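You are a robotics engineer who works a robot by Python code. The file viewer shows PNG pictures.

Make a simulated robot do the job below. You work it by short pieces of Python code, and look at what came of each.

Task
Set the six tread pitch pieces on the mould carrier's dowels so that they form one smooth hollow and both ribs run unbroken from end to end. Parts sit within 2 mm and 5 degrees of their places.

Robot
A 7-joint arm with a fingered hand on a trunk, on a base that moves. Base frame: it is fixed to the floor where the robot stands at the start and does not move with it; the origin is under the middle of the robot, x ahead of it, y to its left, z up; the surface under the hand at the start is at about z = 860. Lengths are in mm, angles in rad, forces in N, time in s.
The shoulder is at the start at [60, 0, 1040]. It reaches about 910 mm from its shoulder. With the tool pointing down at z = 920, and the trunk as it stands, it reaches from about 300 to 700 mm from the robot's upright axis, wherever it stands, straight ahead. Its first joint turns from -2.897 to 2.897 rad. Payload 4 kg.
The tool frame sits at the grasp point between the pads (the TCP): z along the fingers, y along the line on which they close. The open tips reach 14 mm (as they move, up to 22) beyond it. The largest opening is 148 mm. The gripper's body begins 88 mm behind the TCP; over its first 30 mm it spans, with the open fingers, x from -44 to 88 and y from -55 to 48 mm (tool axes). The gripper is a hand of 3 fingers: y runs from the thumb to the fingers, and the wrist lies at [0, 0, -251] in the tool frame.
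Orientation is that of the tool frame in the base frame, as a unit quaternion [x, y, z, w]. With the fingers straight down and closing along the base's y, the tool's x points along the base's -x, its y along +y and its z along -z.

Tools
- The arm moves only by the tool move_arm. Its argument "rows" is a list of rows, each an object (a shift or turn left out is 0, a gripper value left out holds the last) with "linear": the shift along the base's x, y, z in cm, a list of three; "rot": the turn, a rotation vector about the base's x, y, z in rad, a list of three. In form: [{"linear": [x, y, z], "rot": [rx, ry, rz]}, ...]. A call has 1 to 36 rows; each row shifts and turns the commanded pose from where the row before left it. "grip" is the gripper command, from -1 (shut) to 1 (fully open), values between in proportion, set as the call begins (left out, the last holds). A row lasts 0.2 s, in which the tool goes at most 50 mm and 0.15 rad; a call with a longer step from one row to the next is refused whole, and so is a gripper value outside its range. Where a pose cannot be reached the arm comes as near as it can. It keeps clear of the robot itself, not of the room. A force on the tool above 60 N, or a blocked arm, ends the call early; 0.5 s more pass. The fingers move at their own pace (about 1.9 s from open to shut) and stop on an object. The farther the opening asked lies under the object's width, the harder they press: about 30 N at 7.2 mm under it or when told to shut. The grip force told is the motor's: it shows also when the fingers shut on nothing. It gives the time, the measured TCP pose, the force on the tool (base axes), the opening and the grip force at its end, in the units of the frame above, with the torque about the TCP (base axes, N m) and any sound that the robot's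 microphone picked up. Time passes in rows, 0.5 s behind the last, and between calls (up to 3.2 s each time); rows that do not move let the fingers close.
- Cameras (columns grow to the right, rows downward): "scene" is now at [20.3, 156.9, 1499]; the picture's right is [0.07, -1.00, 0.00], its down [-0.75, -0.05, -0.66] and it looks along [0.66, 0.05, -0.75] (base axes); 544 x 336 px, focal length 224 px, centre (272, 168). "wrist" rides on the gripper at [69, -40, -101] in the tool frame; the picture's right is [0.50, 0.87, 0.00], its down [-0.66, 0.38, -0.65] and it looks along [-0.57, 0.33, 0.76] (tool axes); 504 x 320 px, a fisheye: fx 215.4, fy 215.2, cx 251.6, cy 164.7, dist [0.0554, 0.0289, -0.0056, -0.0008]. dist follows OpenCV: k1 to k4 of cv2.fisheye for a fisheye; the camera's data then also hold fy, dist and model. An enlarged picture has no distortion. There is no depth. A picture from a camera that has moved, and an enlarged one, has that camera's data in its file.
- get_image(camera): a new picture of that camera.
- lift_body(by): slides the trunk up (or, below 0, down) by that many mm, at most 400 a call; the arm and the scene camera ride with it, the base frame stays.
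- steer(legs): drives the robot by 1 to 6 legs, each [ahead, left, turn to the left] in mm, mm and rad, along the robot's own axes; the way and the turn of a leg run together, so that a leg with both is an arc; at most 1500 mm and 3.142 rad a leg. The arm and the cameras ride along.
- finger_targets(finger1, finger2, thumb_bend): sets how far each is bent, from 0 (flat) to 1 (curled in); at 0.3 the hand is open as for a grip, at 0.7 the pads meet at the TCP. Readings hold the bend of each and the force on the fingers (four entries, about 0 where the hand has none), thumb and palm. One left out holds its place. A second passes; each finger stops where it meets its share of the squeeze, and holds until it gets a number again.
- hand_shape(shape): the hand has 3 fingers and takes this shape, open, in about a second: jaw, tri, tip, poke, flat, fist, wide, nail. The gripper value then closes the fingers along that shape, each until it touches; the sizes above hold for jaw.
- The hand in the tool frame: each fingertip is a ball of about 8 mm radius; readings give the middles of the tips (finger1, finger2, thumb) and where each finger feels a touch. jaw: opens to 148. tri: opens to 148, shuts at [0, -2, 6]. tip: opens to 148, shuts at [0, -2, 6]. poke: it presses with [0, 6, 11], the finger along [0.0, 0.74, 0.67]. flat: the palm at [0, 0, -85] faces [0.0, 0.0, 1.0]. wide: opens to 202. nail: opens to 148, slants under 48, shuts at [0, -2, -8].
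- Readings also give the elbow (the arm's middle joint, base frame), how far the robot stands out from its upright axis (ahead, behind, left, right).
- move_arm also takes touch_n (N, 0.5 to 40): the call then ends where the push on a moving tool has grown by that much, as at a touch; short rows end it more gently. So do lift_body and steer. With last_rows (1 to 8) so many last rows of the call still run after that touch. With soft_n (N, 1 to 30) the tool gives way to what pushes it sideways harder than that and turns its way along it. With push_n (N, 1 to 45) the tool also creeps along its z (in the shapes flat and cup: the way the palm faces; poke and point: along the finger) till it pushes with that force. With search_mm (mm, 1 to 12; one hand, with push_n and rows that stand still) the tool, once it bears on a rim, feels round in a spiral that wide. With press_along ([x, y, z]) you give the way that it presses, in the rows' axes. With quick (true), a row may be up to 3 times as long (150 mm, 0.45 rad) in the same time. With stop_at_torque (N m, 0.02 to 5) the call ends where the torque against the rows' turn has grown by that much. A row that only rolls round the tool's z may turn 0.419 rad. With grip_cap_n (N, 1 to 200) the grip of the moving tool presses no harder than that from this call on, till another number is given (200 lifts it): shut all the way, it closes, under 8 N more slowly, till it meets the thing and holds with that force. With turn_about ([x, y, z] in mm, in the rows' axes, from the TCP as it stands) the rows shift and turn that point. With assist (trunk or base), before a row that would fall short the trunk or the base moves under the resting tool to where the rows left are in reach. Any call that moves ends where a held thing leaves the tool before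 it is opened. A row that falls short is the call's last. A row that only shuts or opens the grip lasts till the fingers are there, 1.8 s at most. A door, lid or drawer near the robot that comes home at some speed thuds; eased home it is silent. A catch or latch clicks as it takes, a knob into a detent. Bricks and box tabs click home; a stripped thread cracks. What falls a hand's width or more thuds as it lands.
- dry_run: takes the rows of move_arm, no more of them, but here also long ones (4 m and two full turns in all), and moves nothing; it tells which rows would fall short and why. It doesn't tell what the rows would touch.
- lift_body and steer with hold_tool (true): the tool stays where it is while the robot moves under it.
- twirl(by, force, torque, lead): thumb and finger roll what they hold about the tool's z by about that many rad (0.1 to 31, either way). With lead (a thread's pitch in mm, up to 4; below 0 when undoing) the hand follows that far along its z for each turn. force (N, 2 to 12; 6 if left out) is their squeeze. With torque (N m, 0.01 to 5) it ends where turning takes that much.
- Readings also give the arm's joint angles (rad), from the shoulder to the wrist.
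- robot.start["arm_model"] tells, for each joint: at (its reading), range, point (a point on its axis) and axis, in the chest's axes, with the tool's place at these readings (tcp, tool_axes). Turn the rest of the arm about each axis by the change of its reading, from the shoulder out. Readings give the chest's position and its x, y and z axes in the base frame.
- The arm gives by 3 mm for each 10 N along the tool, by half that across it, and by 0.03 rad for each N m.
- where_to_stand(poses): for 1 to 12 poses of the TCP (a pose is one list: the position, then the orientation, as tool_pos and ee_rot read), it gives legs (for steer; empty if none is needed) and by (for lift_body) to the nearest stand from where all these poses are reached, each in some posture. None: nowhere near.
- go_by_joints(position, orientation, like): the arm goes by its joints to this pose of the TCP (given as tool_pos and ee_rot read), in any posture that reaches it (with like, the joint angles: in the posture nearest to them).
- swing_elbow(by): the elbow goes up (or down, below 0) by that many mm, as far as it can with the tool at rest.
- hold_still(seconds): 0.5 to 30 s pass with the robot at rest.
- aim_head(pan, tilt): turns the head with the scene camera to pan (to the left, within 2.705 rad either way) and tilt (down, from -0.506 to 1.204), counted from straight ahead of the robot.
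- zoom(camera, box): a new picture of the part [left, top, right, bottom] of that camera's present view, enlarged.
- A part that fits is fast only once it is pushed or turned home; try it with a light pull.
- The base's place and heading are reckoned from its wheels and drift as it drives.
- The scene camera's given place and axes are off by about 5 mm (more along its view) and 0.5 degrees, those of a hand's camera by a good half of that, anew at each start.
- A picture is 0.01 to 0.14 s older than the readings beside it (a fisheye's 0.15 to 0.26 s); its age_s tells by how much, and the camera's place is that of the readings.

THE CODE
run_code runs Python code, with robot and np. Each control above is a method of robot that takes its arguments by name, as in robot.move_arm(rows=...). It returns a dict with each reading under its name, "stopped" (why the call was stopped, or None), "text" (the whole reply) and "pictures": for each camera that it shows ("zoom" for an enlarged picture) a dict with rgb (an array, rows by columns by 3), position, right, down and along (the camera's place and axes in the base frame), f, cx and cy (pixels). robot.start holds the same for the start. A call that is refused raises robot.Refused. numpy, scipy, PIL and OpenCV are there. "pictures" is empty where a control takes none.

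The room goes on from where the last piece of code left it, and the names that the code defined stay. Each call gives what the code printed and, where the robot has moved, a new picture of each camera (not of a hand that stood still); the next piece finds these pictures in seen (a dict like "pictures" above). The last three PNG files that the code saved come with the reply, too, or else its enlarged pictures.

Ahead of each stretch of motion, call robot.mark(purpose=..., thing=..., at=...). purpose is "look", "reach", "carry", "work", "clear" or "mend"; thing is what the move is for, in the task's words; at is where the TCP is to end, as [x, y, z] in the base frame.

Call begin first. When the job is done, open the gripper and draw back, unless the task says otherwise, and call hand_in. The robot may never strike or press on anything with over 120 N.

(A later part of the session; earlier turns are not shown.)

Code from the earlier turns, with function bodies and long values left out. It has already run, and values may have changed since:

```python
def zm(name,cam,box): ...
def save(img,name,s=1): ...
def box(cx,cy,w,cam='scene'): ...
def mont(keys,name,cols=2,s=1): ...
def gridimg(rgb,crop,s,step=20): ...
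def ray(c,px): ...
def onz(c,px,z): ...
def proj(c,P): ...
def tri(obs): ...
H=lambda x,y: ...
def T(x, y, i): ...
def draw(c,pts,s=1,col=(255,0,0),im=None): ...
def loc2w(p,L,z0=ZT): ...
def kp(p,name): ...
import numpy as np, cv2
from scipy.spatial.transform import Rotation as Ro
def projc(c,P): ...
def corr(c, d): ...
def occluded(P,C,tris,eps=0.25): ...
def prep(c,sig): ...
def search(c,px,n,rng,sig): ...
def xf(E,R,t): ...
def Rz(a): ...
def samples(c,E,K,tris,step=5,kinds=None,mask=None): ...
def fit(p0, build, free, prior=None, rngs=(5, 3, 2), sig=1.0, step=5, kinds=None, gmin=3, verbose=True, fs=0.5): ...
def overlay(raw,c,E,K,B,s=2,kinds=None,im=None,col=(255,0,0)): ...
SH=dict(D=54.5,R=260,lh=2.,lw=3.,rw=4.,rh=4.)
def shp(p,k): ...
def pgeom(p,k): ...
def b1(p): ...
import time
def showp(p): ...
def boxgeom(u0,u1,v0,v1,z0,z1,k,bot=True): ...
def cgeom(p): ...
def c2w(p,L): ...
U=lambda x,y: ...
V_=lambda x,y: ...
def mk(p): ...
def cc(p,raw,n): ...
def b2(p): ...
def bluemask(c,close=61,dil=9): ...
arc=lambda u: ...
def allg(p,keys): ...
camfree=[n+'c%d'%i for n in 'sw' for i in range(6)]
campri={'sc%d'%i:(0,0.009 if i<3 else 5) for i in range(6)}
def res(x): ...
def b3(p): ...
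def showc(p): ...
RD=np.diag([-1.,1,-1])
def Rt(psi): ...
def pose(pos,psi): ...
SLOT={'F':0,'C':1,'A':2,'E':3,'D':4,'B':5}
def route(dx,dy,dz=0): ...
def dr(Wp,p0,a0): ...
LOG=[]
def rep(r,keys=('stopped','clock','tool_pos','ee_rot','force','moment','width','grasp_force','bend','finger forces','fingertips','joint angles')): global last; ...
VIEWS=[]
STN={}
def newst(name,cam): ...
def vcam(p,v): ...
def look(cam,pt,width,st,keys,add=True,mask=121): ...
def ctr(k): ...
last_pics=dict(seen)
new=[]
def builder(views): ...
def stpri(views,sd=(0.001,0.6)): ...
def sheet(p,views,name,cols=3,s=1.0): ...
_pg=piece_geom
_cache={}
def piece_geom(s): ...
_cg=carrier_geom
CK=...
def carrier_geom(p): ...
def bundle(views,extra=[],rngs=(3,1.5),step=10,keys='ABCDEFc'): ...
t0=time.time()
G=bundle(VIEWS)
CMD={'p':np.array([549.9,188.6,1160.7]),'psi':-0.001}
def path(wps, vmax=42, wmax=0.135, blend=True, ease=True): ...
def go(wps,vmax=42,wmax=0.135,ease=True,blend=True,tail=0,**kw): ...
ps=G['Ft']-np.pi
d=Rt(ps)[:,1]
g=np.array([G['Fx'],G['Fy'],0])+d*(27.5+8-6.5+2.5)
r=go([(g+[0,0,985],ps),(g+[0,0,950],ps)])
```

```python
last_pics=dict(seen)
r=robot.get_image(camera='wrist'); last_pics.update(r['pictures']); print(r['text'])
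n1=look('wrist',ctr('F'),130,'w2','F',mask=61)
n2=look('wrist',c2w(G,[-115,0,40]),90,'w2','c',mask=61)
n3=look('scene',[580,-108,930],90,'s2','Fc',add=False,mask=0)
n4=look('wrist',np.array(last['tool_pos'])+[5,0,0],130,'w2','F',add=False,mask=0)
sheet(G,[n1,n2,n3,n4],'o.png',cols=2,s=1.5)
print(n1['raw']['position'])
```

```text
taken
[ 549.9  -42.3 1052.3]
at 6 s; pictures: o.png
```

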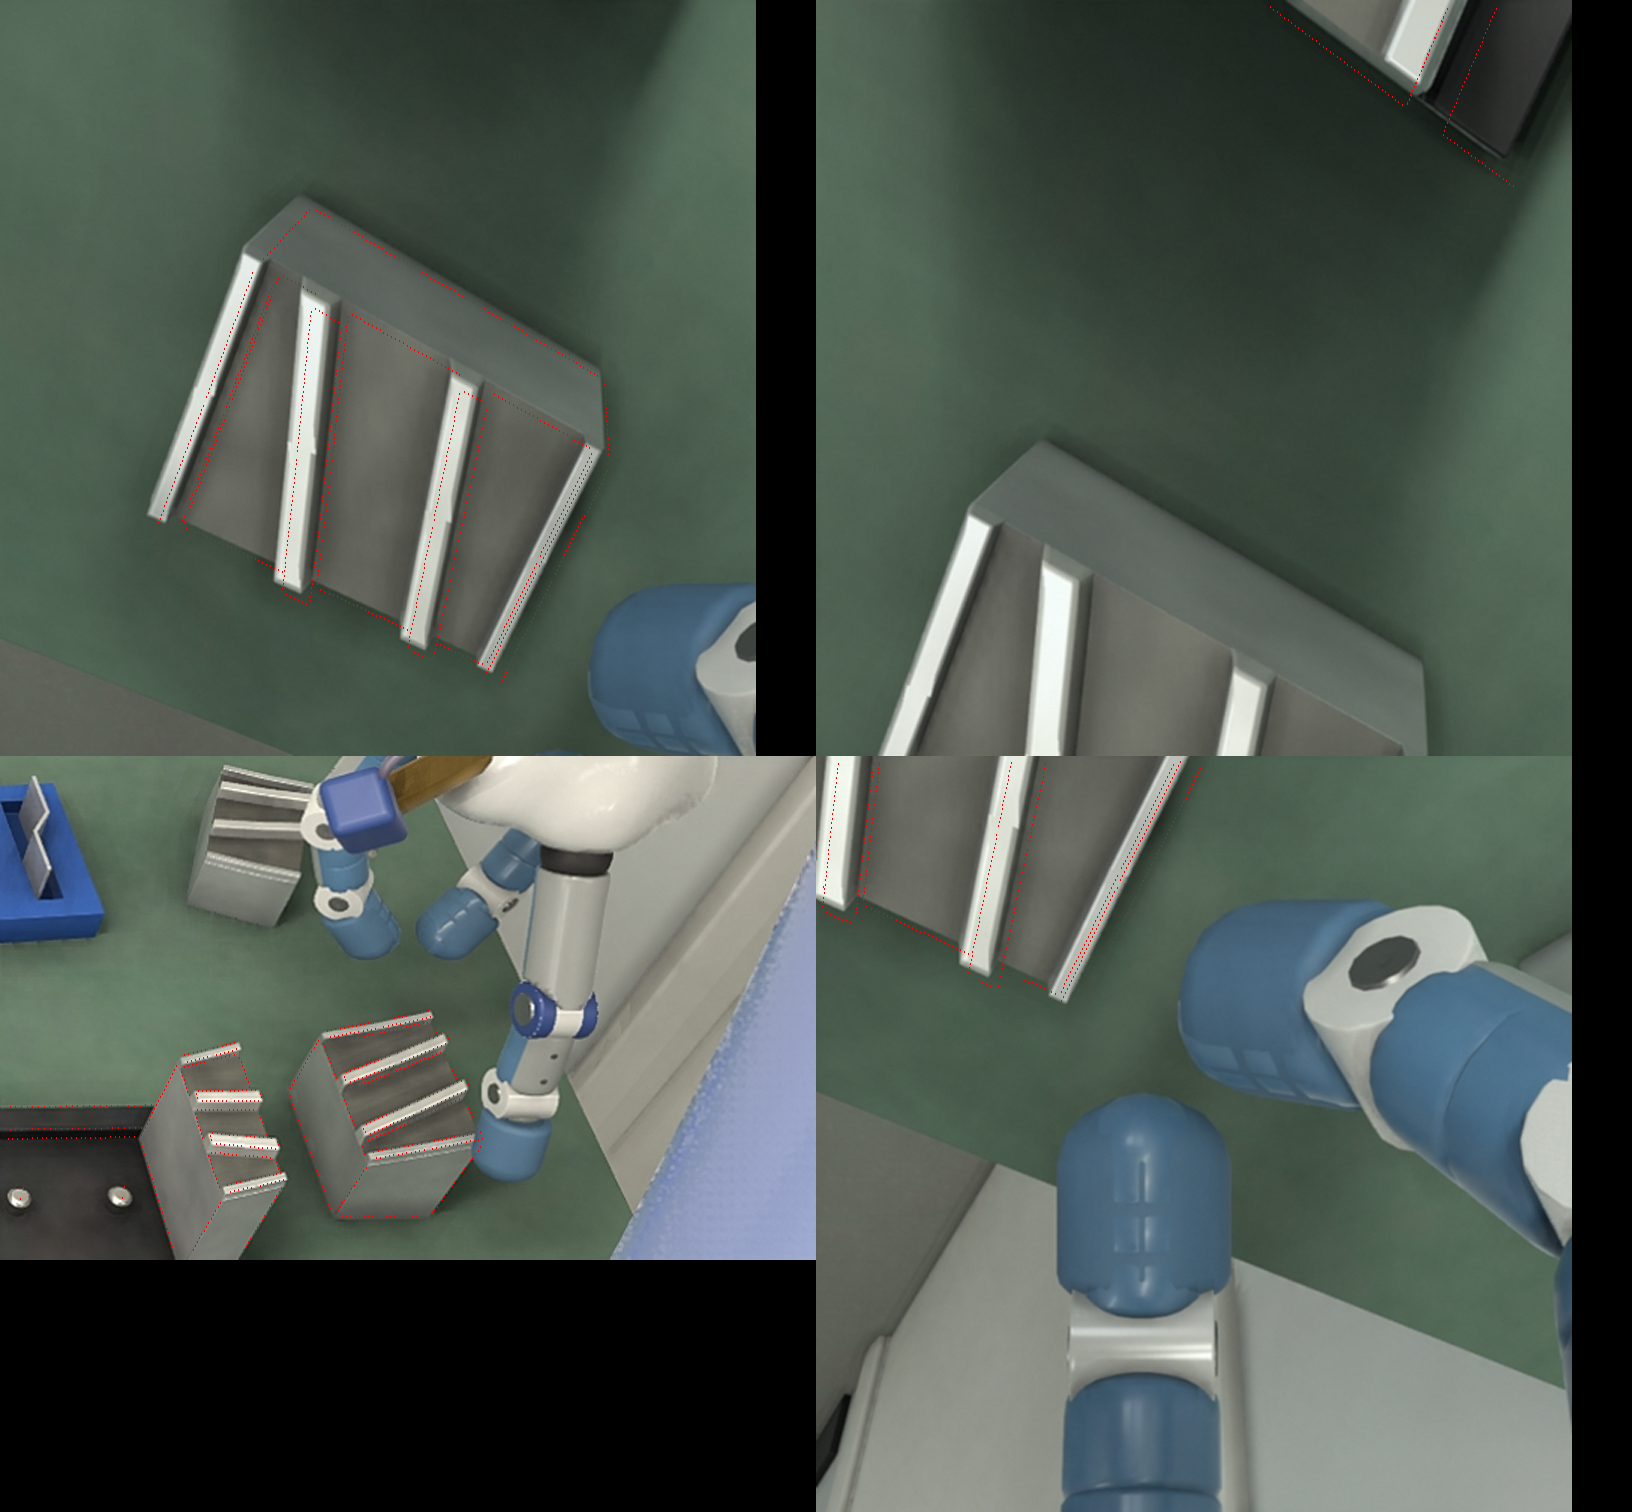

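```python
def prefit(views,st,rngs=(10,6,3,2)):
    global G
    pri={'%s_%d'%(st,i):(0,0.004 if i<3 else 3) for i in range(6)}
    G=fit(G,builder(views),list(pri),prior=pri,rngs=rngs,step=8)
    print(st,np.array([G[k]*(1000 if i<3 else 1) for i,k in enumerate(pri)]))
VIEWS=[v for v in VIEWS if v is not n2]
prefit([n1],'w2',rngs=(8,5,3,2))
G=bundle(VIEWS,extra=['D','lw','rw','lh','rh'],rngs=(2,1.5)); showc(G); showp(G)
for s in STN: print(s,np.array([G['%s_%d'%(s,i)]*(1000 if i<3 else 1) for i in range(6)]))
def toolpose(r): return Ro.from_quat(r['ee_rot']).as_matrix(),np.array(r['tool_pos'])
def drawtips(v,im,s,r):
    R,t=toolpose(r); c=vcam(G,v)
    for tp in r['fingertips']:
        C=R@np.array(tp)+t; dv=C-c['position']; L=np.linalg.norm(dv); dv/=L
        e1=np.cross(dv,[0,0,1.]);e1/=np.linalg.norm(e1);e2=np.cross(dv,e1); a=np.linspace(0,2*np.pi,90)
        for q in projc(c,C+8*(np.cos(a)[:,None]*e1+np.sin(a)[:,None]*e2))*s: cv2.circle(im,(int(q[0]),int(q[1])),1,(255,255,0),-1)
    return im
n5=look('wrist',toolpose(last)[0]@np.array(last['fingertips'][2])+toolpose(last)[1],90,'w2','F',add=False,mask=0)
ims=[drawtips(v,overlay(*builder([v])(G)[0],s=1.5),1.5,last) for v in (n1,n4,n5,n3)]
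ims[3]=np.pad(ims[3],((0,252),(0,0),(0,0)))[:,:756]
save(np.vstack([np.hstack(ims[:2]),np.hstack(ims[2:])]),'o.png')
```

```text
med res [(303, 0.58)]
w2 [-0.24  1.16  4.48  0.88  1.58  1.41]
med res [(160, 0.09), (190, 0.2), (152, 0.19), (226, 0.24), (141, 0.31), (194, 0.18), (340, 0.19), (354, 0.23), (342, 0.23), (329, 0.15), (341, 0.3), (210, 0.3), (159, 0.11), (176, 0.21), (144, 0.19), (208, 0.29), (152, 0.27), (181, 0.13), (350, 0.21), (347, 0.22), (148, 0.24), (216, 0.54), (321, 0.24), (204, 0.23)]
scene [-4.22  6.36  3.78  5.92 -3.85 -3.16] wrist [-2.53 -0.65  0.31  3.21 -0.3   2.53] zt 861.29 carrier [517.37  82.49] 1.6518
{'D': np.float64(54.74), 'R': 255, 'lh': np.float64(3.44), 'lw': np.float64(2.74), 'rw': np.float64(4.29), 'rh': np.float64(5.62)}
A [530.71 502.09  -0.56  41.2   28.96  25.5  -17.14   2.01 -10.2   12.87]
B [424.78 469.76  -0.16  29.2   37.44  48.4  -15.05   3.    -7.03   9.92]
C [452.62 399.19   1.49  29.2   35.68  28.96  -5.28  16.64 -16.67   2.33]
D [461.64 277.94  -0.56  41.2   28.04  37.44  -0.46  16.63 -15.17   2.93]
E [703.17 -93.95   1.25  35.2   28.04  25.5  -16.93   0.03 -12.97   9.99]
F [ 563.35 -109.18    1.65   35.2    48.4    35.68  -13.76    6.26   -5.07   16.97]
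s0 [-0.39 -0.17 -0.51 -0.2   0.18 -0.17]
w0 [ 0.34  0.41  0.97 -0.31 -0.1   0.35]
s1 [ 0.35  0.24  0.56  0.28 -0.23  0.13]
w1 [-0.41 -0.41 -1.26  0.47  0.12 -0.37]
w2 [-0.02 -0.02  0.3   0.02 -0.03  0.17]
s2 [0. 0. 0. 0. 0. 0.]
at 6 s; pictures: o.png
```

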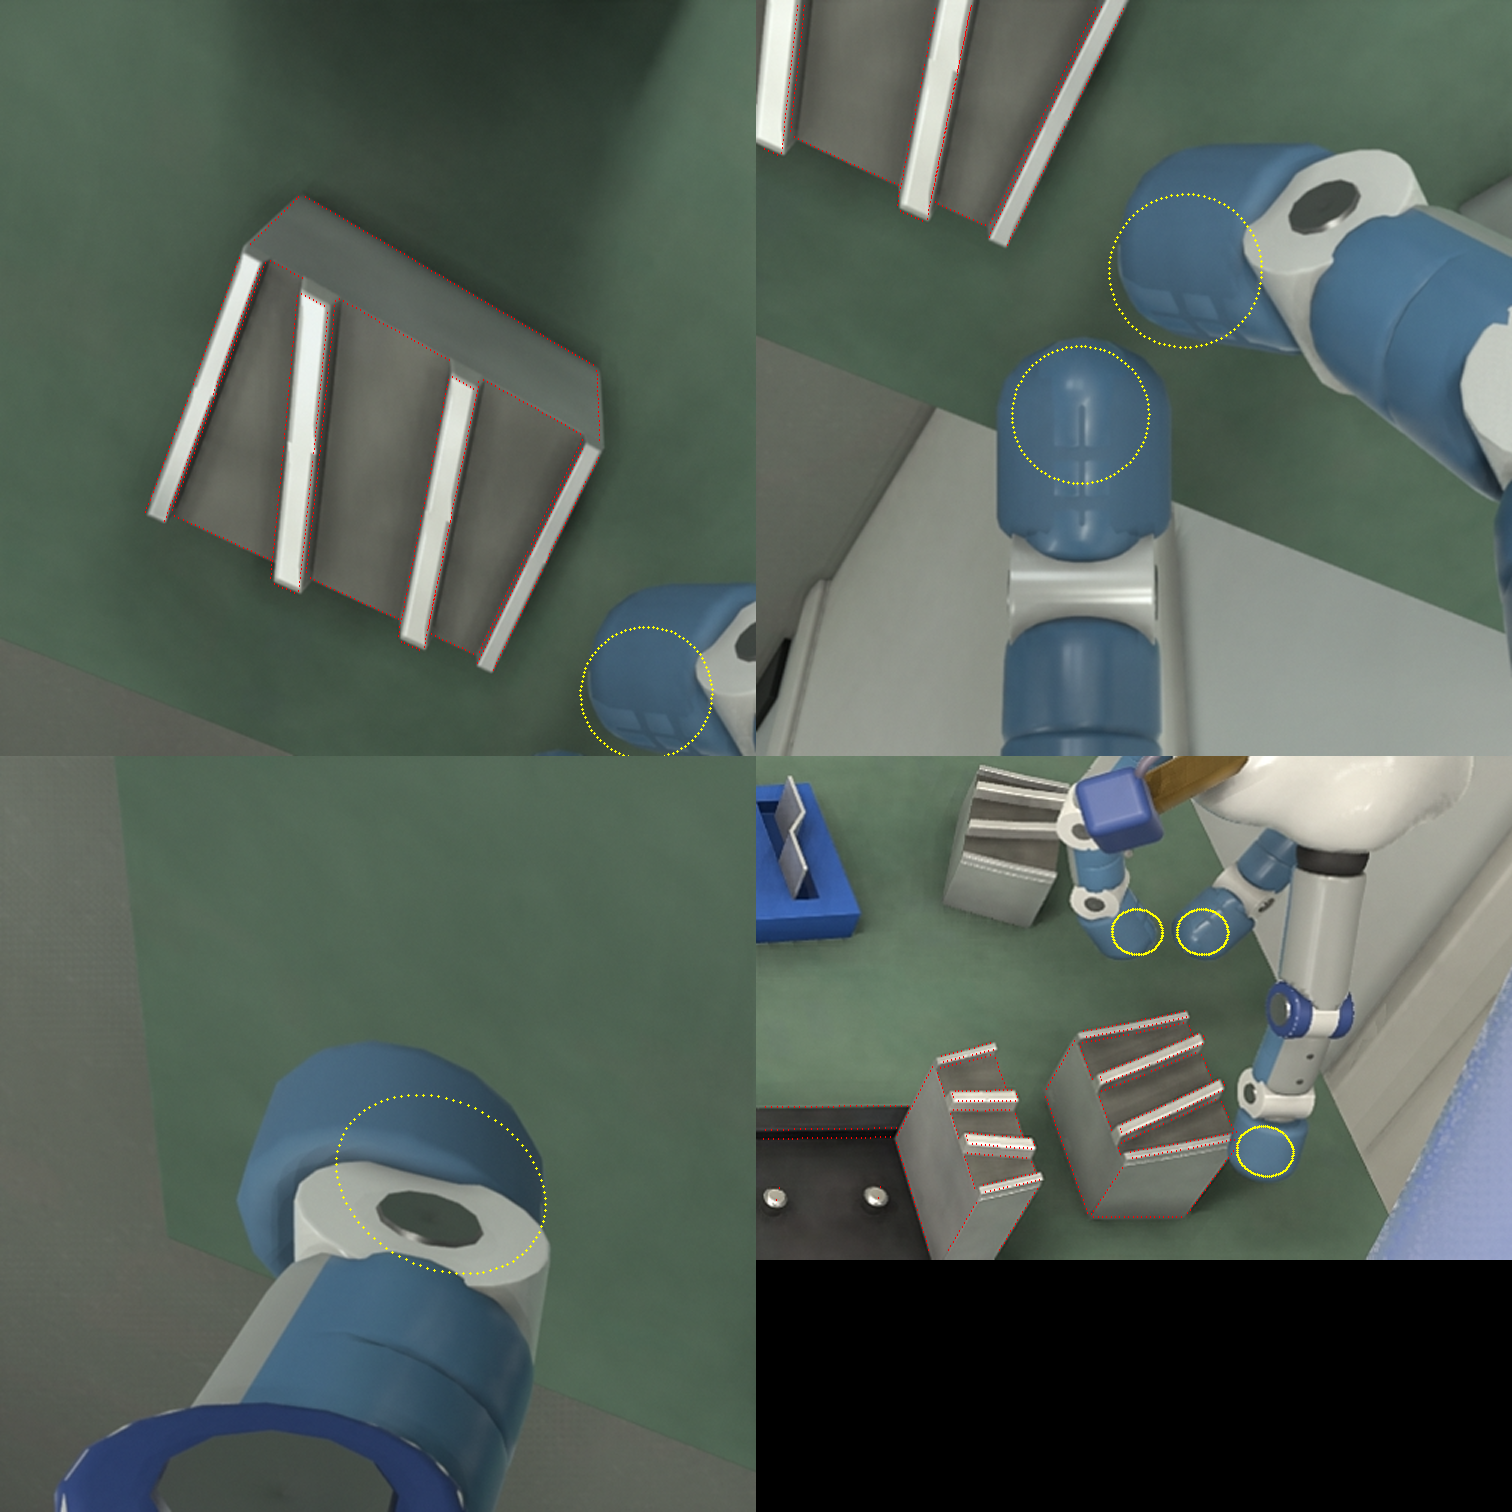

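```python
tl=np.arctan2(0.6545,0.7561)
_r=np.array([0.5,np.sqrt(3)/2,0]); _a=np.array([-np.sqrt(3)/2*np.sin(tl),0.5*np.sin(tl),np.cos(tl)])
RM=np.array([_r,np.cross(_a,_r),_a]).T; PM=np.array([69.28,-40.,-101.])
def tool_of(v,p=None):
    p=p or G
    c=corr(v['raw'],[p['%s_%d'%(v['st'],i)] for i in range(6)])
    R=np.array([c['right'],c['down'],c['along']]).T@RM.T
    return R,c['position']-R@PM
def rerr(R,psi): return Ro.from_matrix(R@Rt(psi).T).as_rotvec()
for v,rr in ((VIEWS[8],LOG[0]),(VIEWS[-2],LOG[0]),(n1,last)):
    R,t=tool_of(v); print(t,rr['tool_pos'],rerr(R,CMD['psi'] if v is n1 else 0)*1000)
R,t=tool_of(n1)
ps=G['Ft']-np.pi; d=Rt(ps)[:,1]
g=np.array([G['Fx'],G['Fy'],G['zt']+30+5.5])+d*32.1
print('target',g,ps,'est-cmd',t-CMD['p'])
```

```text
[ 443.04  119.47 1160.44] [549.5, 188.9, 1160.3] [ 0.16  0.53 -0.77]
[ 550.37  188.48 1160.37] [549.5, 188.9, 1160.3] [-0.66 -0.46 -2.62]
[ 594.87 -108.35  951.02] [594.4, -108.6, 952.0] [ 4.15 -3.13 -5.81]
target [ 595.36 -106.71  896.79] -1.493722499126197 est-cmd [-0.59 -0.02  1.02]
at 6 s; pictures: none, as the robot has not moved
```

```python
r=go([(g+[0.3,0,25],ps+0.002),(g+[0.3,0,-0.5],ps+0.002)],vmax=12,touch_n=8,grip_cap_n=25)
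if r['stopped'] is None:
    r=robot.finger_targets(thumb_bend=0.52); rep(r); print(r['text'])
```

```text
stopped: None | clock: 8.8 | tool_pos: [594.0, -107.0, 898.4] | ee_rot: [0.678, 0.735, 0.001, -0.001] | force: [-0.3, -1.5, 0.9] | moment: [0.01, 0.01, -0.02] | width: 78.3 | grasp_force: 0.1 | bend: [0.67, 0.67, 0.31] | finger forces: [0.1, 0.0, 0.1, 0.1, 0.0, 0.1] | fingertips: [[12.0, 6.1, 5.4], [-11.5, 6.5, 5.9], [0.2, -85.9, 4.3]] | joint angles: [0.463, 0.482, 0.091, 1.766, -0.049, 0.894, -0.431]
   joints allow a turn about the tool's z of : [4.363, -3.316]
cmd {'p': array([ 595.66, -106.71,  896.29]), 'psi': np.float64(-1.491722499126197)} meas-cmd [-1.66 -0.29  2.11] [2.83 0.11 1.56]
stopped: None | clock: 10.0 | tool_pos: [594.1, -106.8, 897.9] | ee_rot: [0.678, 0.735, 0.002, -0.001] | force: [0.2, -0.3, 0.4] | moment: [-0.01, -0.04, -0.03] | width: 53.2 | grasp_force: 11.3 | bend: [0.66, 0.66, 0.49] | finger forces: [5.7, 5.8, 0.0, 0.0, 11.4, 0.0] | fingertips: [[11.5, 11.3, 6.4], [-11.8, 10.6, 5.9], [0.1, -57.0, 8.4]] | joint angles: [0.463, 0.482, 0.091, 1.768, -0.049, 0.892, -0.431]
   mean force : [-0.34, 0.09, -0.03]
   touch : [[12.4, 5.0, 5.8], [-11.0, 4.4, 5.2], [0.3, -50.6, 7.3]]
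clock: 10.0
tool_pos: [594.1, -106.8, 897.9]
ee_rot: [0.678, 0.735, 0.002, -0.001]
force: [0.2, -0.3, 0.4]
mean force: [-0.34, 0.09, -0.03]
moment: [-0.01, -0.04, -0.03]
width: 53.2
grasp_force: 11.3
shape: fingers
bend: [0.66, 0.66, 0.49]
finger forces: [5.7, 5.8, 0.0, 0.0, 11.4, 0.0]
fingertips: [[11.5, 11.3, 6.4], [-11.8, 10.6, 5.9], [0.1, -57.0, 8.4]]
touch: [[12.4, 5.0, 5.8], [-11.0, 4.4, 5.2], [0.3, -50.6, 7.3]]
joint angles: [0.463, 0.482, 0.091, 1.768, -0.049, 0.892, -0.431]
elbow: [335.5, -12.4, 1322.6]
trunk travel left (down, up): [-475.0, 115.0]
robot x, y, heading: [106.8, 71.2, -0.001]
stands out: [542.0, 343.0, 333.0, 322.0]
chest position: [107.4, 70.1, 1038.1]
chest axes: [[1.0, -0.0012, -0.0002], [0.0012, 1.0, 0.0], [0.0002, 0.0, 1.0]]
head pan, tilt: [0.072, 0.852]
at 10 s; pictures: scene, wrist
```

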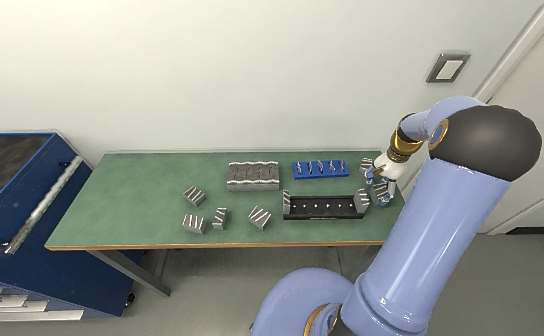

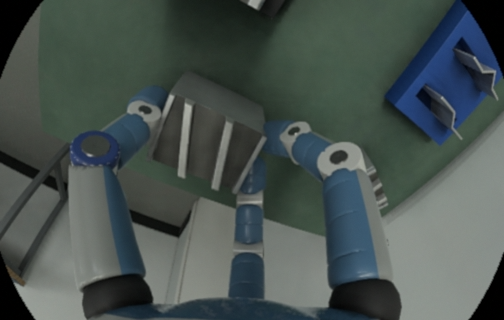

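```python
last_pics=dict(seen); last_pics.update(robot.get_image(camera='wrist')['pictures'])
def pR(p,k): return Ro.from_rotvec([p.get(k+'rx',0),p.get(k+'ry',0),0]).as_matrix()@Rz(p[k+'t'])
def pT(p,k): return np.array([p[k+'x'],p[k+'y'],p['zt']+p.get(k+'z',0)])
def pgeom(p,k):
    E,K,B=piece_geom(shp(p,k)); R=pR(p,k); t=pT(p,k)
    return xf(E,R,t),K,xf(B,R,t)
def ctr(k): return pT(G,k)+[0,0,20]
for k in 'ABCDEF':
    for n in ('z','rx','ry'): G.setdefault(k+n,0.)
def freeze(k):
    # views taken before piece k moved keep a copy of its old pose under a new key
    nk=k.lower() if k!='C' else 'g'
    for n in ('x','y','t','z','rx','ry','w','h0','h1','a0','b0','a1','b1'): G[nk+n]=G[k+n]
    for v in VIEWS: v['keys']=v['keys'].replace(k,nk)
freeze('F')
R,t=toolpose(last); cpos=t+R@np.array([0,-22.9,0]); G['Fx'],G['Fy']=cpos[:2]
def fitpiece(views,k,dof=('x','y','t','z','rx','ry'),rngs=(10,6,3,2,1.5),extra={}):
    global G
    pri={k+n:(G[k+n],5 if n in 'xyz' else 0.05) for n in dof}; pri.update(extra)
    G=fit(G,builder(views),list(pri),prior=pri,rngs=rngs,step=7)
    print(k,pT(G,k),'yaw %.4f'%G[k+'t'],'tilt mrad',np.array([G[k+'rx'],G[k+'ry']])*1000,'sd',np.array([G['_sd'][k+n]*(1 if n in 'xyz' else 1000) for n in dof]))
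h1=look('wrist',ctr('F')+[0,0,10],150,'w3','F',add=False,mask=41)
fitpiece([h1],'F')
def inhand(v,k):
    R,t=tool_of(v); Rr=R.T@pR(G,k); tr=R.T@(pT(G,k)-t)
    print('in hand',tr,Ro.from_matrix(Rr@RD.T).as_rotvec(),'tool',t,rerr(R,CMD['psi'])*1000); return Rr,tr
HR,HT=inhand(h1,'F')
h2=look('scene',ctr('F'),70,'s3','Fc',add=False,mask=0)
sheet(G,[h1,h2],'o.png',cols=2,s=1.7)
```

```text
med res [(354, 0.2)]
F [ 568.85 -108.74  862.05] yaw 1.6396 tilt mrad [-3.21 55.05] sd [0.14 0.07 2.05 0.11 1.84 3.32]
in hand [ -0.19 -26.53  34.83] [ 0.    0.09 -3.13] tool [ 595.18 -106.52  896.97] [ 2.54 -2.91  0.56]
at 10 s; pictures: o.png
```

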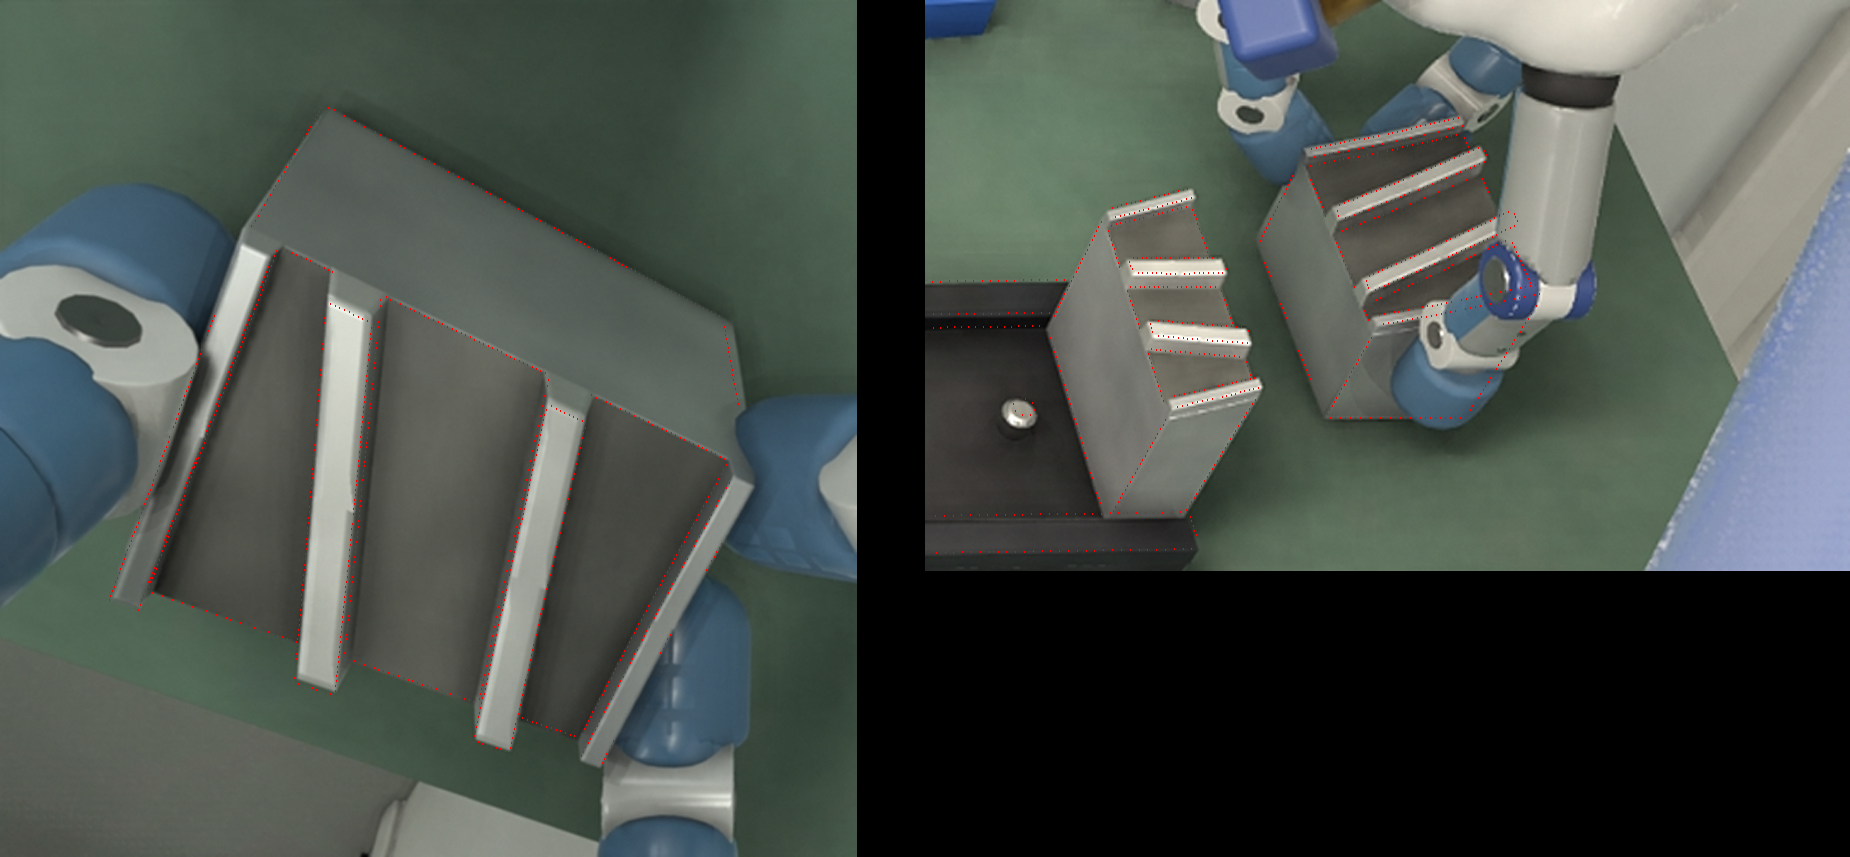

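```python
CMD['tilt']=np.zeros(3)   # rotation vector applied on top of Rt(psi), in the tool's yawed frame
def Rcmd(psi,tilt): return Rz(psi)@Ro.from_rotvec(tilt).as_matrix()@RD
def split(R,psi0):
    M=Rz(-psi0)@R@RD.T; psi=psi0
    for _ in range(5):
        rv=Ro.from_matrix(Rz(-psi)@R@RD.T).as_rotvec(); psi+=rv[2]
    rv=Ro.from_matrix(Rz(-psi)@R@RD.T).as_rotvec(); rv[2]=0
    return psi,rv
def path(wps,vmax=42,wmax=0.135,blend=True,ease=True):
    pts=[np.r_[CMD['p'],CMD['psi'],CMD['tilt'][:2]]]
    for w in wps: pts.append(np.r_[w[0],w[1],(w[2][:2] if len(w)>2 else pts[-1][4:])])
    pts=np.array(pts,float)
    for _ in range(3 if (blend and len(pts)>2) else 0):
        q=[pts[0]]
        for i in range(len(pts)-1):
            a,b=pts[i],pts[i+1]; L=np.linalg.norm((b-a)[:3]); f=min(0.25,18/max(L,1e-6))
            if i>0: q.append(a+(b-a)*f)
            if i<len(pts)-2: q.append(b-(b-a)*f)
        q.append(pts[-1]); pts=np.array(q)
    d=np.diff(pts,axis=0); c=np.r_[0,np.cumsum(np.maximum(np.linalg.norm(d[:,:3],axis=1)/vmax,np.linalg.norm(d[:,3:],axis=1)/wmax)+1e-9)]
    tot=c[-1]
    if ease and tot>2.5:
        n=int(np.ceil(tot+1.2-1e-6)); w=np.ones(n); w[0]=0.5; w[-1]=0.3
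    else: w=np.ones(max(1,int(np.ceil(tot-1e-6))))
    s=np.r_[0,np.cumsum(w)]/w.sum()*tot
    Q=np.stack([np.interp(s,c,pts[:,j]) for j in range(6)],1)
    Rs=[Rcmd(q[3],np.r_[q[4:],0]) for q in Q]
    rows=[{'linear':[float(x/10) for x in (Q[i+1]-Q[i])[:3]],'rot':[float(x) for x in Ro.from_matrix(Rs[i+1]@Rs[i].T).as_rotvec()]} for i in range(len(Q)-1)]
    return rows,pts[-1]
def cmderr(R,t): return t-CMD['p'],Ro.from_matrix(R@Rcmd(CMD['psi'],CMD['tilt']).T).as_rotvec()*1000
def go(wps,vmax=42,wmax=0.135,ease=True,blend=True,tail=0,**kw):
    rows,end=path(wps,vmax,wmax,blend,ease)
    rows=rows+[{'linear':[0,0,0]}]*tail
    assert len(rows)<=36,len(rows)
    r=robot.move_arm(rows=rows,**kw); rep(r)
    if r['stopped'] is None: CMD['p']=end[:3].copy(); CMD['psi']=end[3]; CMD['tilt']=np.r_[end[4:],0]
    else: print('STOPPED',r['text'])
    print('rows',len(rows),'cmd',CMD,'meas-cmd',*cmderr(*toolpose(r)))
    if r['pictures']: last_pics.update(r['pictures'])
    return r
def inhand(v,k):
    R,t=tool_of(v); Rr=R.T@pR(G,k); tr=R.T@(pT(G,k)-t)
    M=RD@Rr; yaw=np.arctan2(M[1,0],M[0,0])
    print('in hand',tr,'yaw %.3f'%yaw,'up',M[:,2]*1000,'| tool',t,'tool-cmd',*cmderr(R,t)); return Rr,tr
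def setpiece(k,R,t):
    z=R[:,2]; ax=np.cross([0,0,1.],z); n=np.linalg.norm(ax); rv=ax/max(n,1e-12)*np.arcsin(min(n,1))
    M=Ro.from_rotvec(-rv).as_matrix()@R
    G[k+'rx'],G[k+'ry']=rv[:2]; G[k+'t']=np.arctan2(M[1,0],M[0,0]); G[k+'x'],G[k+'y']=t[:2]; G[k+'z']=t[2]-G['zt']
def slotpose(k,du=0,dv=0,dz=0):
    return Rz(G['ct']+(0 if k=='E' else np.pi)),c2w(G,[G['d%d'%SLOT[k]]+du,dv,G['hb']+dz])
def toolfor(Rp,tp,psi0):
    R=Rp@HR.T; psi,tilt=split(R,psi0); return (tp-R@HT,psi,tilt)
tgt=toolfor(*slotpose('F'),1.65); print(tgt)
robot.mark(purpose='carry',thing='first tread pitch piece to the leftmost dowel',at=[float(x) for x in tgt[0]])
r=go([(CMD['p']+[0,0,70],CMD['psi'])],vmax=18,tail=2)
```

```text
(array([485.74, 169.8 , 913.61]), np.float64(1.6626792781894904), array([0.06, 0.  , 0.  ]))
stopped: None | clock: 11.7 | tool_pos: [594.6, -107.4, 967.0] | ee_rot: [0.678, 0.735, 0.002, -0.001] | force: [0.1, 0.0, -1.8] | moment: [0.0, -0.07, -0.04] | width: 51.8 | grasp_force: 24.1 | bend: [0.65, 0.65, 0.47] | finger forces: [12.4, 12.1, 0.0, 0.1, 24.3, 0.0] | fingertips: [[11.0, 13.2, 6.3], [-12.2, 11.8, 6.6], [0.2, -53.8, 6.8]] | joint angles: [0.466, 0.387, 0.094, 1.676, -0.035, 1.077, -0.443]
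   mean force : [0.12, 0.06, -1.91]
   touch : [[11.3, 6.8, 7.0], [-12.0, 6.9, 7.1], [0.3, -50.3, 8.3]]
   joints allow a turn about the tool's z of : [4.363, -3.316]
rows 8 cmd {'p': array([ 595.66, -106.71,  966.29]), 'psi': np.float64(-1.491722499126197), 'tilt': array([0., 0., 0.])} meas-cmd [-1.06 -0.69  0.71] [ 4.3  -1.25  1.56]
at 12 s; pictures: scene, wrist
```

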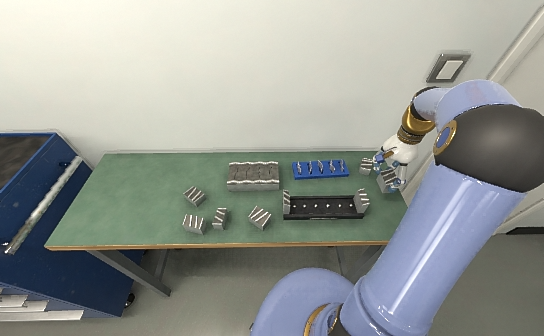

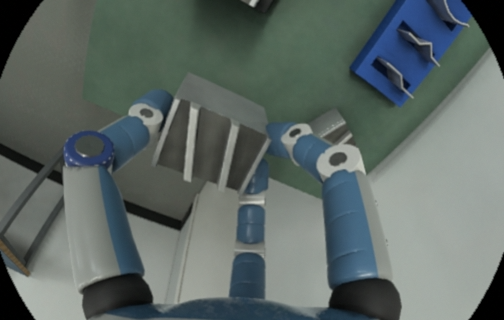

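```python
cnt=[10]
def fresh(cams=('wrist',)):
    last_pics.update(seen)
    for c in cams: last_pics.update(robot.get_image(camera=c)['pictures'])
    cnt[0]+=1; newst('w%d'%cnt[0],'w'); newst('s%d'%cnt[0],'s'); return 'w%d'%cnt[0],'s%d'%cnt[0]
def held(k,st,rngs=(10,6,3,2,1.5),shift=(0,0,0)):
    global HR,HT
    R,t=tool_of(dict(raw=last_pics['wrist'],st=st)); setpiece(k,R@HR,t+R@(HT+shift))
    v=look('wrist',ctr(k)+[0,0,8],150,st,k,add=False,mask=41)
    fitpiece([v],k,rngs=rngs); HR,HT=inhand(v,k); return v
sw,ss=fresh()
h1=held('F',sw,shift=(0,1.5,0))
sheet(G,[h1],'o.png',cols=1,s=1.7)
hov=toolfor(*slotpose('F',du=-6,dz=28),1.65); print(hov)
wps=[(CMD['p']+[-5,5,30],CMD['psi']+0.05),(hov[0]+[0,-8,55],hov[1]-0.04,hov[2]),(hov[0]+[0,0,30],hov[1],hov[2]),hov]
rows,_=path(wps); print(len(rows)); print(robot.dry_run(rows=rows)['text'])
```

```text
med res [(390, 0.24)]
F [ 570.57 -110.4   932.55] yaw 1.6370 tilt mrad [-9.59 96.67] sd [0.12 0.07 1.99 0.1  1.83 2.77]
in hand [ -0.37 -24.9   34.12] yaw 3.130 up [ -4.5   99.39 995.04] | tool [ 595.3  -108.19  966.73] tool-cmd [-0.36 -1.48  0.44] [ 2.67 -2.23 -1.17]
(array([489.29, 164.02, 941.71]), np.float64(1.6636203171907422), array([0.1, 0. , 0. ]))
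26
every row is in reach
fingertips at the last pose, as now bent (base frame): [[477.0, 152.0, 936.0], [475.0, 175.0, 936.0], [542.0, 169.0, 929.0]]
at 12 s; pictures: scene, wrist, o.png
```

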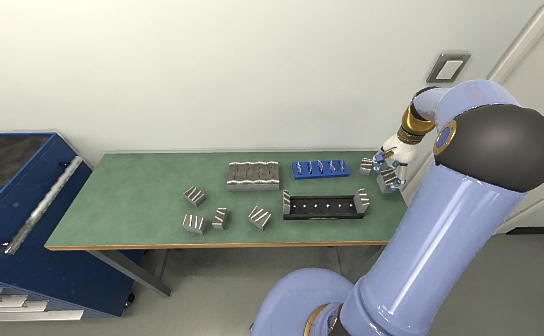

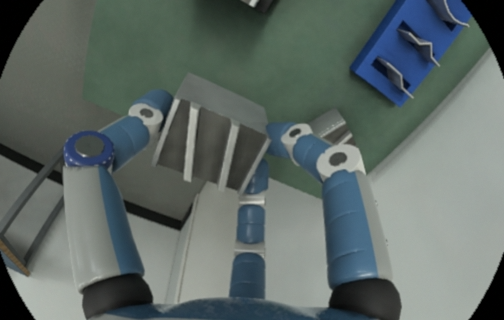

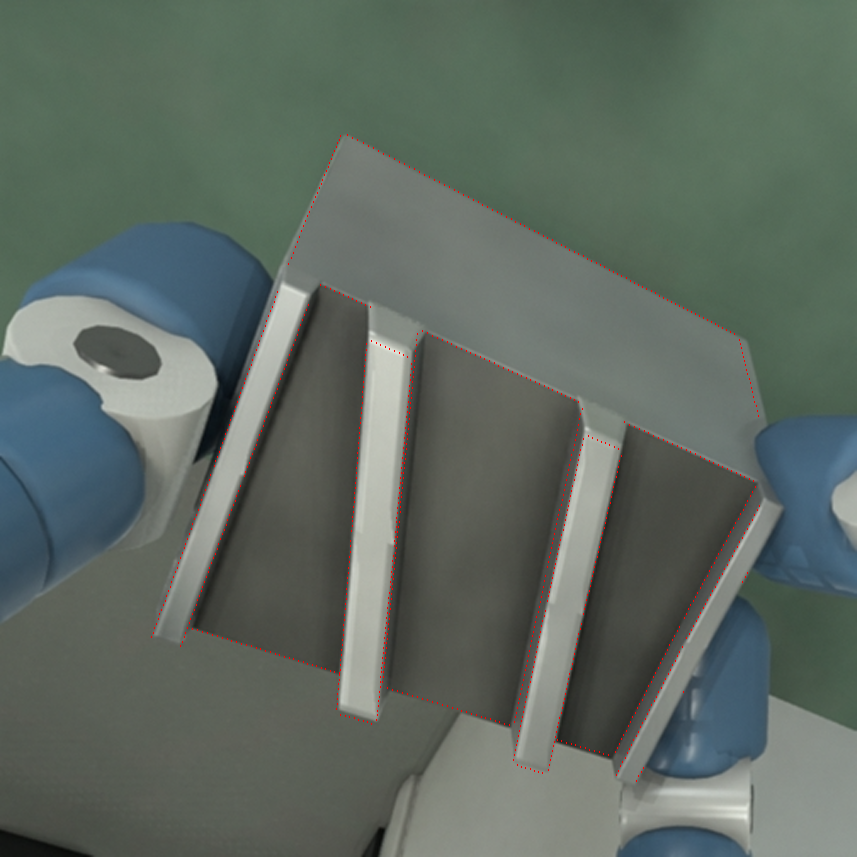

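```python
r=go(wps,tail=1)
```

```text
stopped: None | clock: 17.6 | tool_pos: [488.7, 164.0, 942.4] | ee_rot: [0.737, -0.673, -0.036, 0.037] | force: [0.3, 0.1, -2.5] | moment: [0.0, 0.06, -0.05] | width: 51.8 | grasp_force: 24.2 | bend: [0.66, 0.66, 0.47] | finger forces: [12.4, 11.8, 0.0, 0.0, 24.4, 0.1] | fingertips: [[11.0, 13.2, 6.3], [-10.8, 12.0, 6.5], [0.2, -53.8, 6.8]] | joint angles: [0.36, 0.188, 0.689, 2.105, -0.113, 0.991, -2.84]
   touch : [[10.7, 6.5, 7.1], [-10.2, 6.9, 6.1], [-0.2, -50.3, 7.0]]
   joints allow a turn about the tool's z of : [5.934, -0.175]
rows 27 cmd {'p': array([489.29, 164.02, 941.71]), 'psi': np.float64(1.6636203171907422), 'tilt': array([0.1, 0. , 0. ])} meas-cmd [-0.59 -0.02  0.69] [ 7.39  4.45 -2.5 ]
at 18 s; pictures: scene, wrist
```

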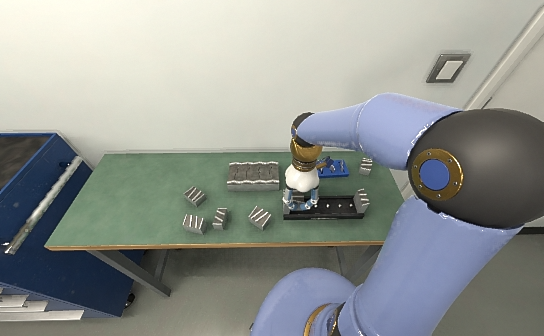

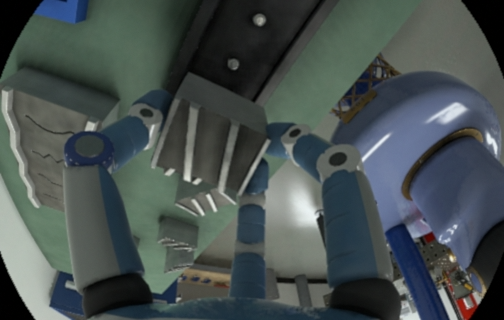

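```python
sw,ss=fresh()
h1=held('F',sw)
c1=look('wrist',c2w(G,[45,0,20]),150,sw,'cF',add=False,mask=41)
c2=look('wrist',c2w(G,[115,0,60]),130,sw,'cF',add=False,mask=41)
c3=look('scene',c2w(G,[85,0,45]),70,ss,'cF',add=False,mask=21)
sheet(G,[h1,c1,c2,c3],'o.png',cols=2,s=1.6)
```

```text
med res [(372, 0.24)]
F [508.8  167.27 905.52] yaw -1.4967 tilt mrad [ 7.26 16.66] sd [0.14 0.07 2.01 0.1  1.93 3.13]
in hand [ -0.28 -24.63  33.78] yaw 3.127 up [ -6.64  85.66 996.3 ] | tool [487.85 165.04 941.63] tool-cmd [-1.44  1.01 -0.08] [ 6.36  2.74 -3.69]
at 18 s; pictures: o.png
```

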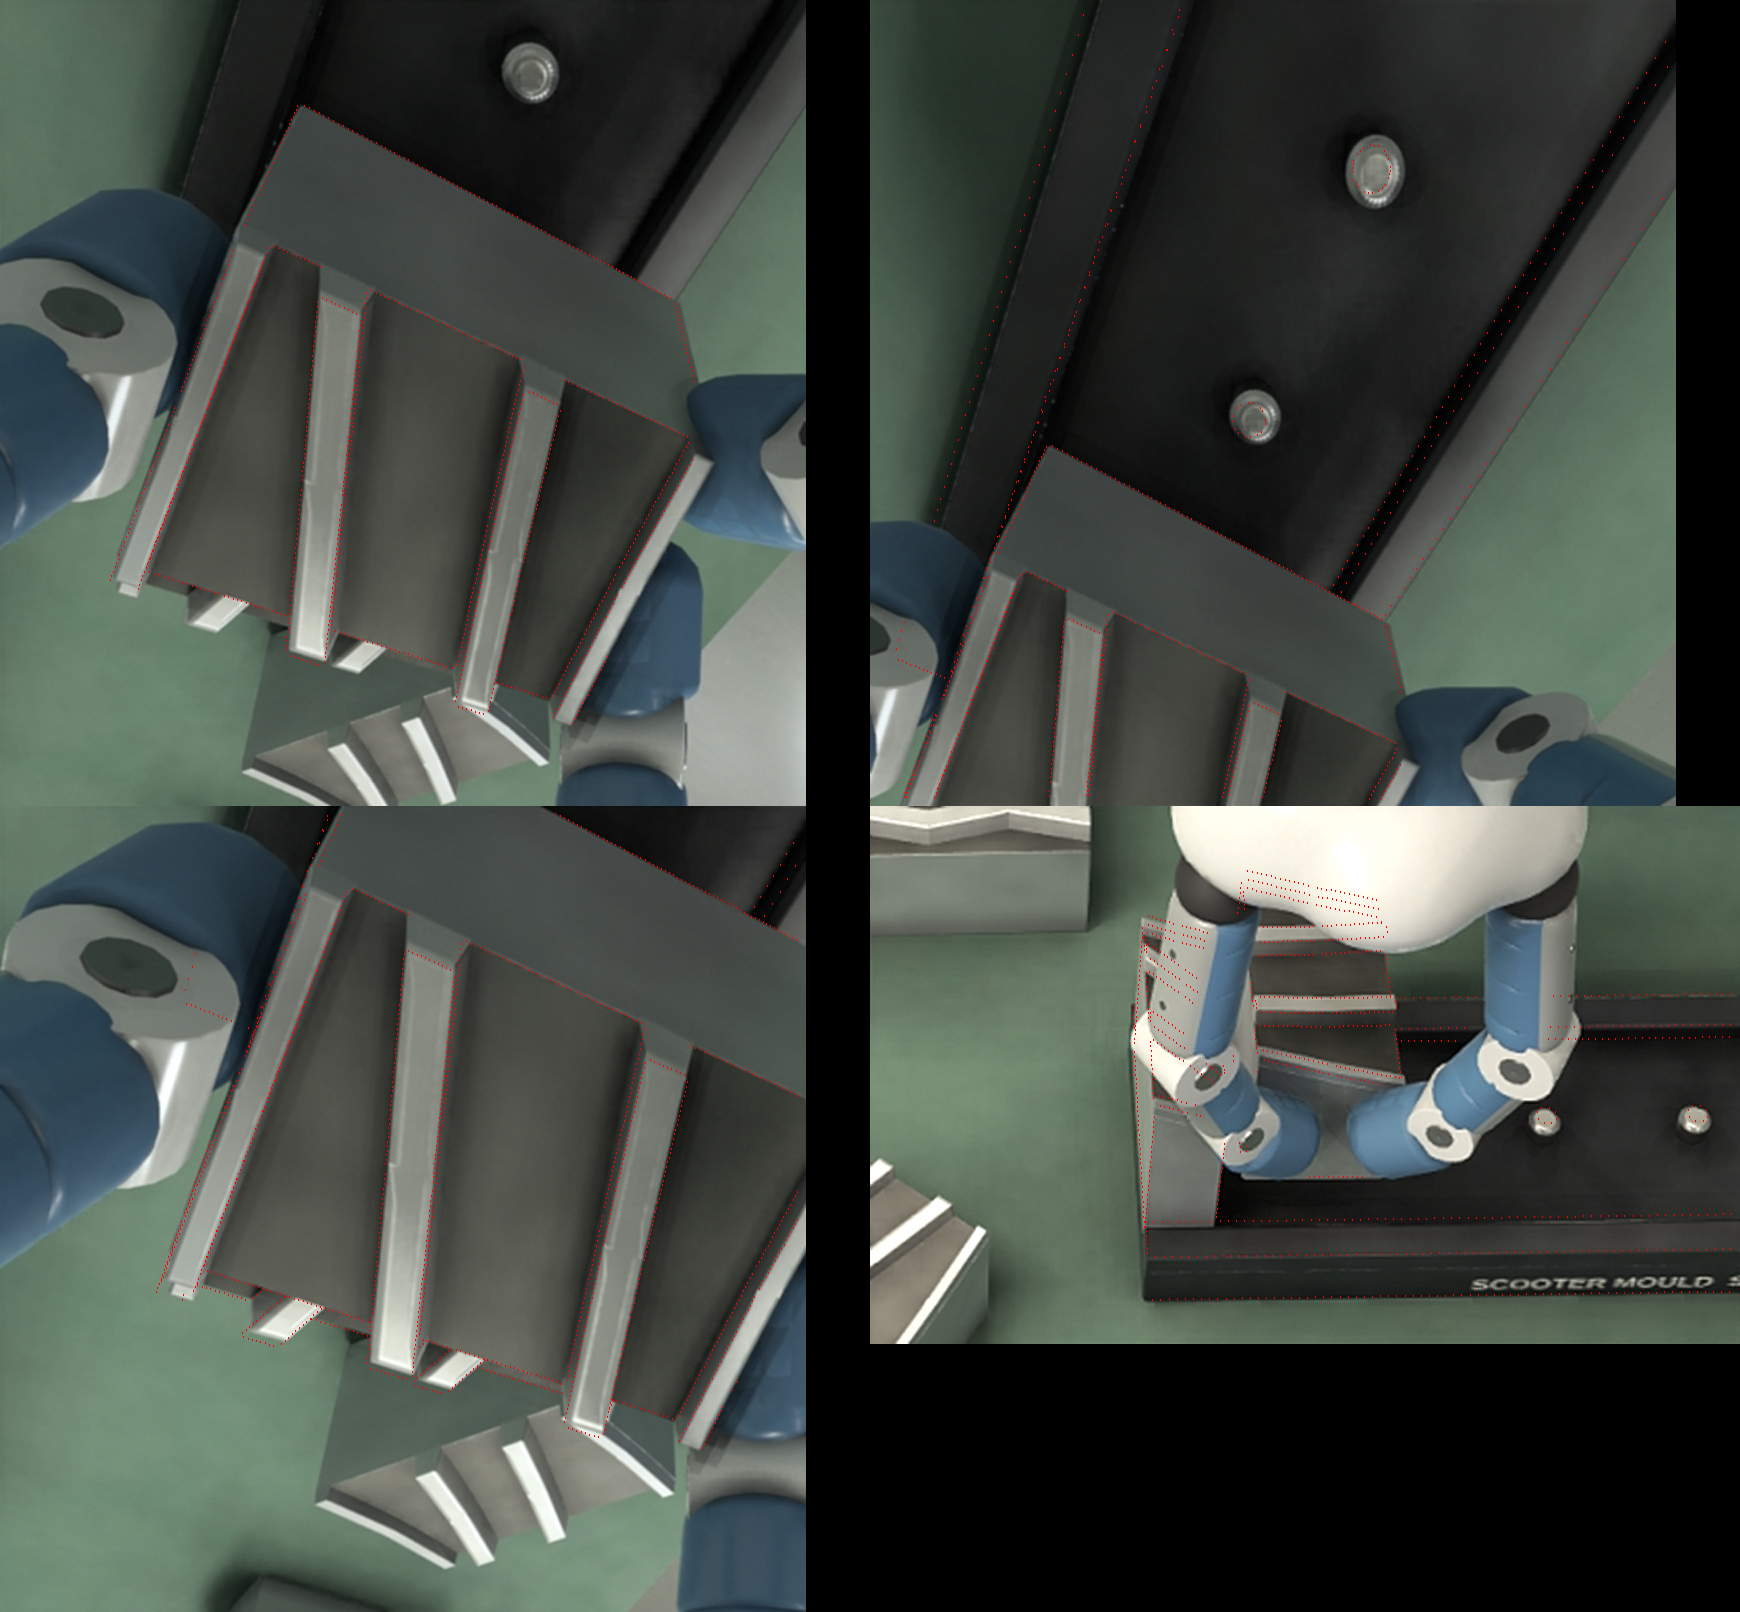

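```python
G.update(ro=4.0,hc=1.5)
def carrier_geom(p):
    key=tuple(p[k] for k in CK+['ro','hc'])
    if key not in _cache:
        E,K,B=_cg(p); a=np.linspace(0,2*np.pi,13); ex=[]
        keep=[i for i,k in enumerate(K) if k!='dow']; E=E[keep]; K=[K[i] for i in keep]
        for i in range(6):
            C=np.c_[p['d%d'%i]+p['ro']*1.02*np.cos(a),p['ro']*1.02*np.sin(a),np.full(13,p['hb']+p['hd']-p['hc'])]
            ex+=[[C[j],C[j+1]] for j in range(12)]
        _cache[key]=(np.r_[E,np.array(ex)],K+['dow']*len(ex),B)
    return _cache[key]
def maskpiece(v,k,keys,dil=15):
    c=vcam(G,v); B=pgeom(G,k)[2].reshape(-1,3); px=projc(c,B)
    m=np.zeros(v['raw']['rgb'].shape[:2],np.uint8); cv2.fillConvexPoly(m,cv2.convexHull(px.astype(np.int32)),1)
    raw=dict(v['raw']); raw['mask']=(cv2.dilate(m,np.ones((dil,dil),np.uint8))>0)|raw.get('mask',False)
    return dict(v,raw=raw,keys=keys)
def polymask(v,poly,s=1):
    m=np.zeros(v['raw']['rgb'].shape[:2],np.uint8); cv2.fillPoly(m,[(np.array(poly)/s).astype(np.int32)],1)
    v['raw']['mask']=(m>0)|v['raw'].get('mask',False)
m1=maskpiece(c1,'F','c'); m2=maskpiece(c2,'F','cD'); polymask(m1,[(0,520),(130,520),(100,806),(0,806)],1.6); polymask(m2,[(0,0),(320,0),(200,400),(0,400)],1.6); polymask(m2,[(660,400),(806,400),(806,806),(660,806)],1.6)
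prefit([m1,m2],sw,rngs=(5,3,2))
VIEWS+=[m1,m2]
G=bundle(VIEWS,extra=['ro','hc','vi','vo','hr'],rngs=(2,1.5),keys='ABCDEfc'); showc(G)
print({k:round(G[k],2) for k in ['ro','hc','vi','vo','hr']})
for s in set(v['st'] for v in VIEWS): print(s,np.array([G['%s_%d'%(s,i)]*(1000 if i<3 else 1) for i in range(6)]))
R,t=tool_of(h1); setpiece('F',R@HR,t+R@HT); fitpiece([h1,dict(c1,keys='F'),dict(c2,keys='F')],'F'); HR,HT=inhand(h1,'F')
def slot_err(k):
    Rs,ts=slotpose(k); Rc=Rz(G['ct'])
    e=Rc.T@(pT(G,k)-ts); a=Rc.T@Ro.from_matrix(pR(G,k)@Rs.T).as_rotvec()
    print(k,'offset u,v,z',e,'rot u,v,z mrad',a*1000); return e,a
slot_err('F')
sheet(G,[c1,m2],'o.png',cols=2,s=1.6)
```

```text
med res [(192, 0.15), (122, 0.3)]
w12 [ 3.08 -1.36 -0.87 -0.6   0.87 -0.82]
med res [(160, 0.1), (190, 0.2), (152, 0.19), (225, 0.23), (141, 0.3), (194, 0.18), (360, 0.2), (371, 0.23), (360, 0.21), (341, 0.13), (342, 0.25), (206, 0.29), (157, 0.09), (176, 0.22), (144, 0.2), (208, 0.29), (152, 0.28), (181, 0.14), (364, 0.17), (369, 0.18), (148, 0.23), (216, 0.51), (324, 0.26), (205, 0.24), (188, 0.18), (91, 0.25)]
scene [-5.43  6.62  3.48  6.07 -4.53 -3.04] wrist [-1.95 -0.74  0.05  2.96 -0.24  2.32] zt 861.44 carrier [517.05  82.18] 1.6521
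{'ro': np.float64(3.72), 'hc': np.float64(2.19), 'vi': np.float64(28.14), 'vo': np.float64(37.83), 'hr': np.float64(5.88)}
s1 [ 0.25  0.25  0.52  0.27 -0.2   0.14]
w12 [-0.02 -0.02 -0.33 -0.19  0.28 -0.42]
s0 [-0.31 -0.17 -0.48 -0.18  0.14 -0.19]
w0 [ 0.43  0.61  1.13 -0.28 -0.18  0.41]
w2 [-0.12 -0.07  0.26 -0.08  0.1   0.32]
w1 [-0.36 -0.55 -1.07  0.72 -0.21 -0.18]
med res [(372, 0.24), (187, 0.12), (413, 0.29)]
F [509.37 167.41 906.07] yaw -1.4965 tilt mrad [ 7.08 16.44] sd [0.09 0.05 1.21 0.06 1.14 2.09]
in hand [ -0.31 -24.94  33.69] yaw 3.127 up [ -6.29  85.67 996.3 ] | tool [488.09 165.1  942.11] tool-cmd [-1.2   1.08  0.4 ] [ 6.53  2.57 -3.47]
F offset u,v,z [-4.43  0.73 28.63] rot u,v,z mrad [15.84 -8.34 -7.01]
at 18 s; pictures: o.png
```

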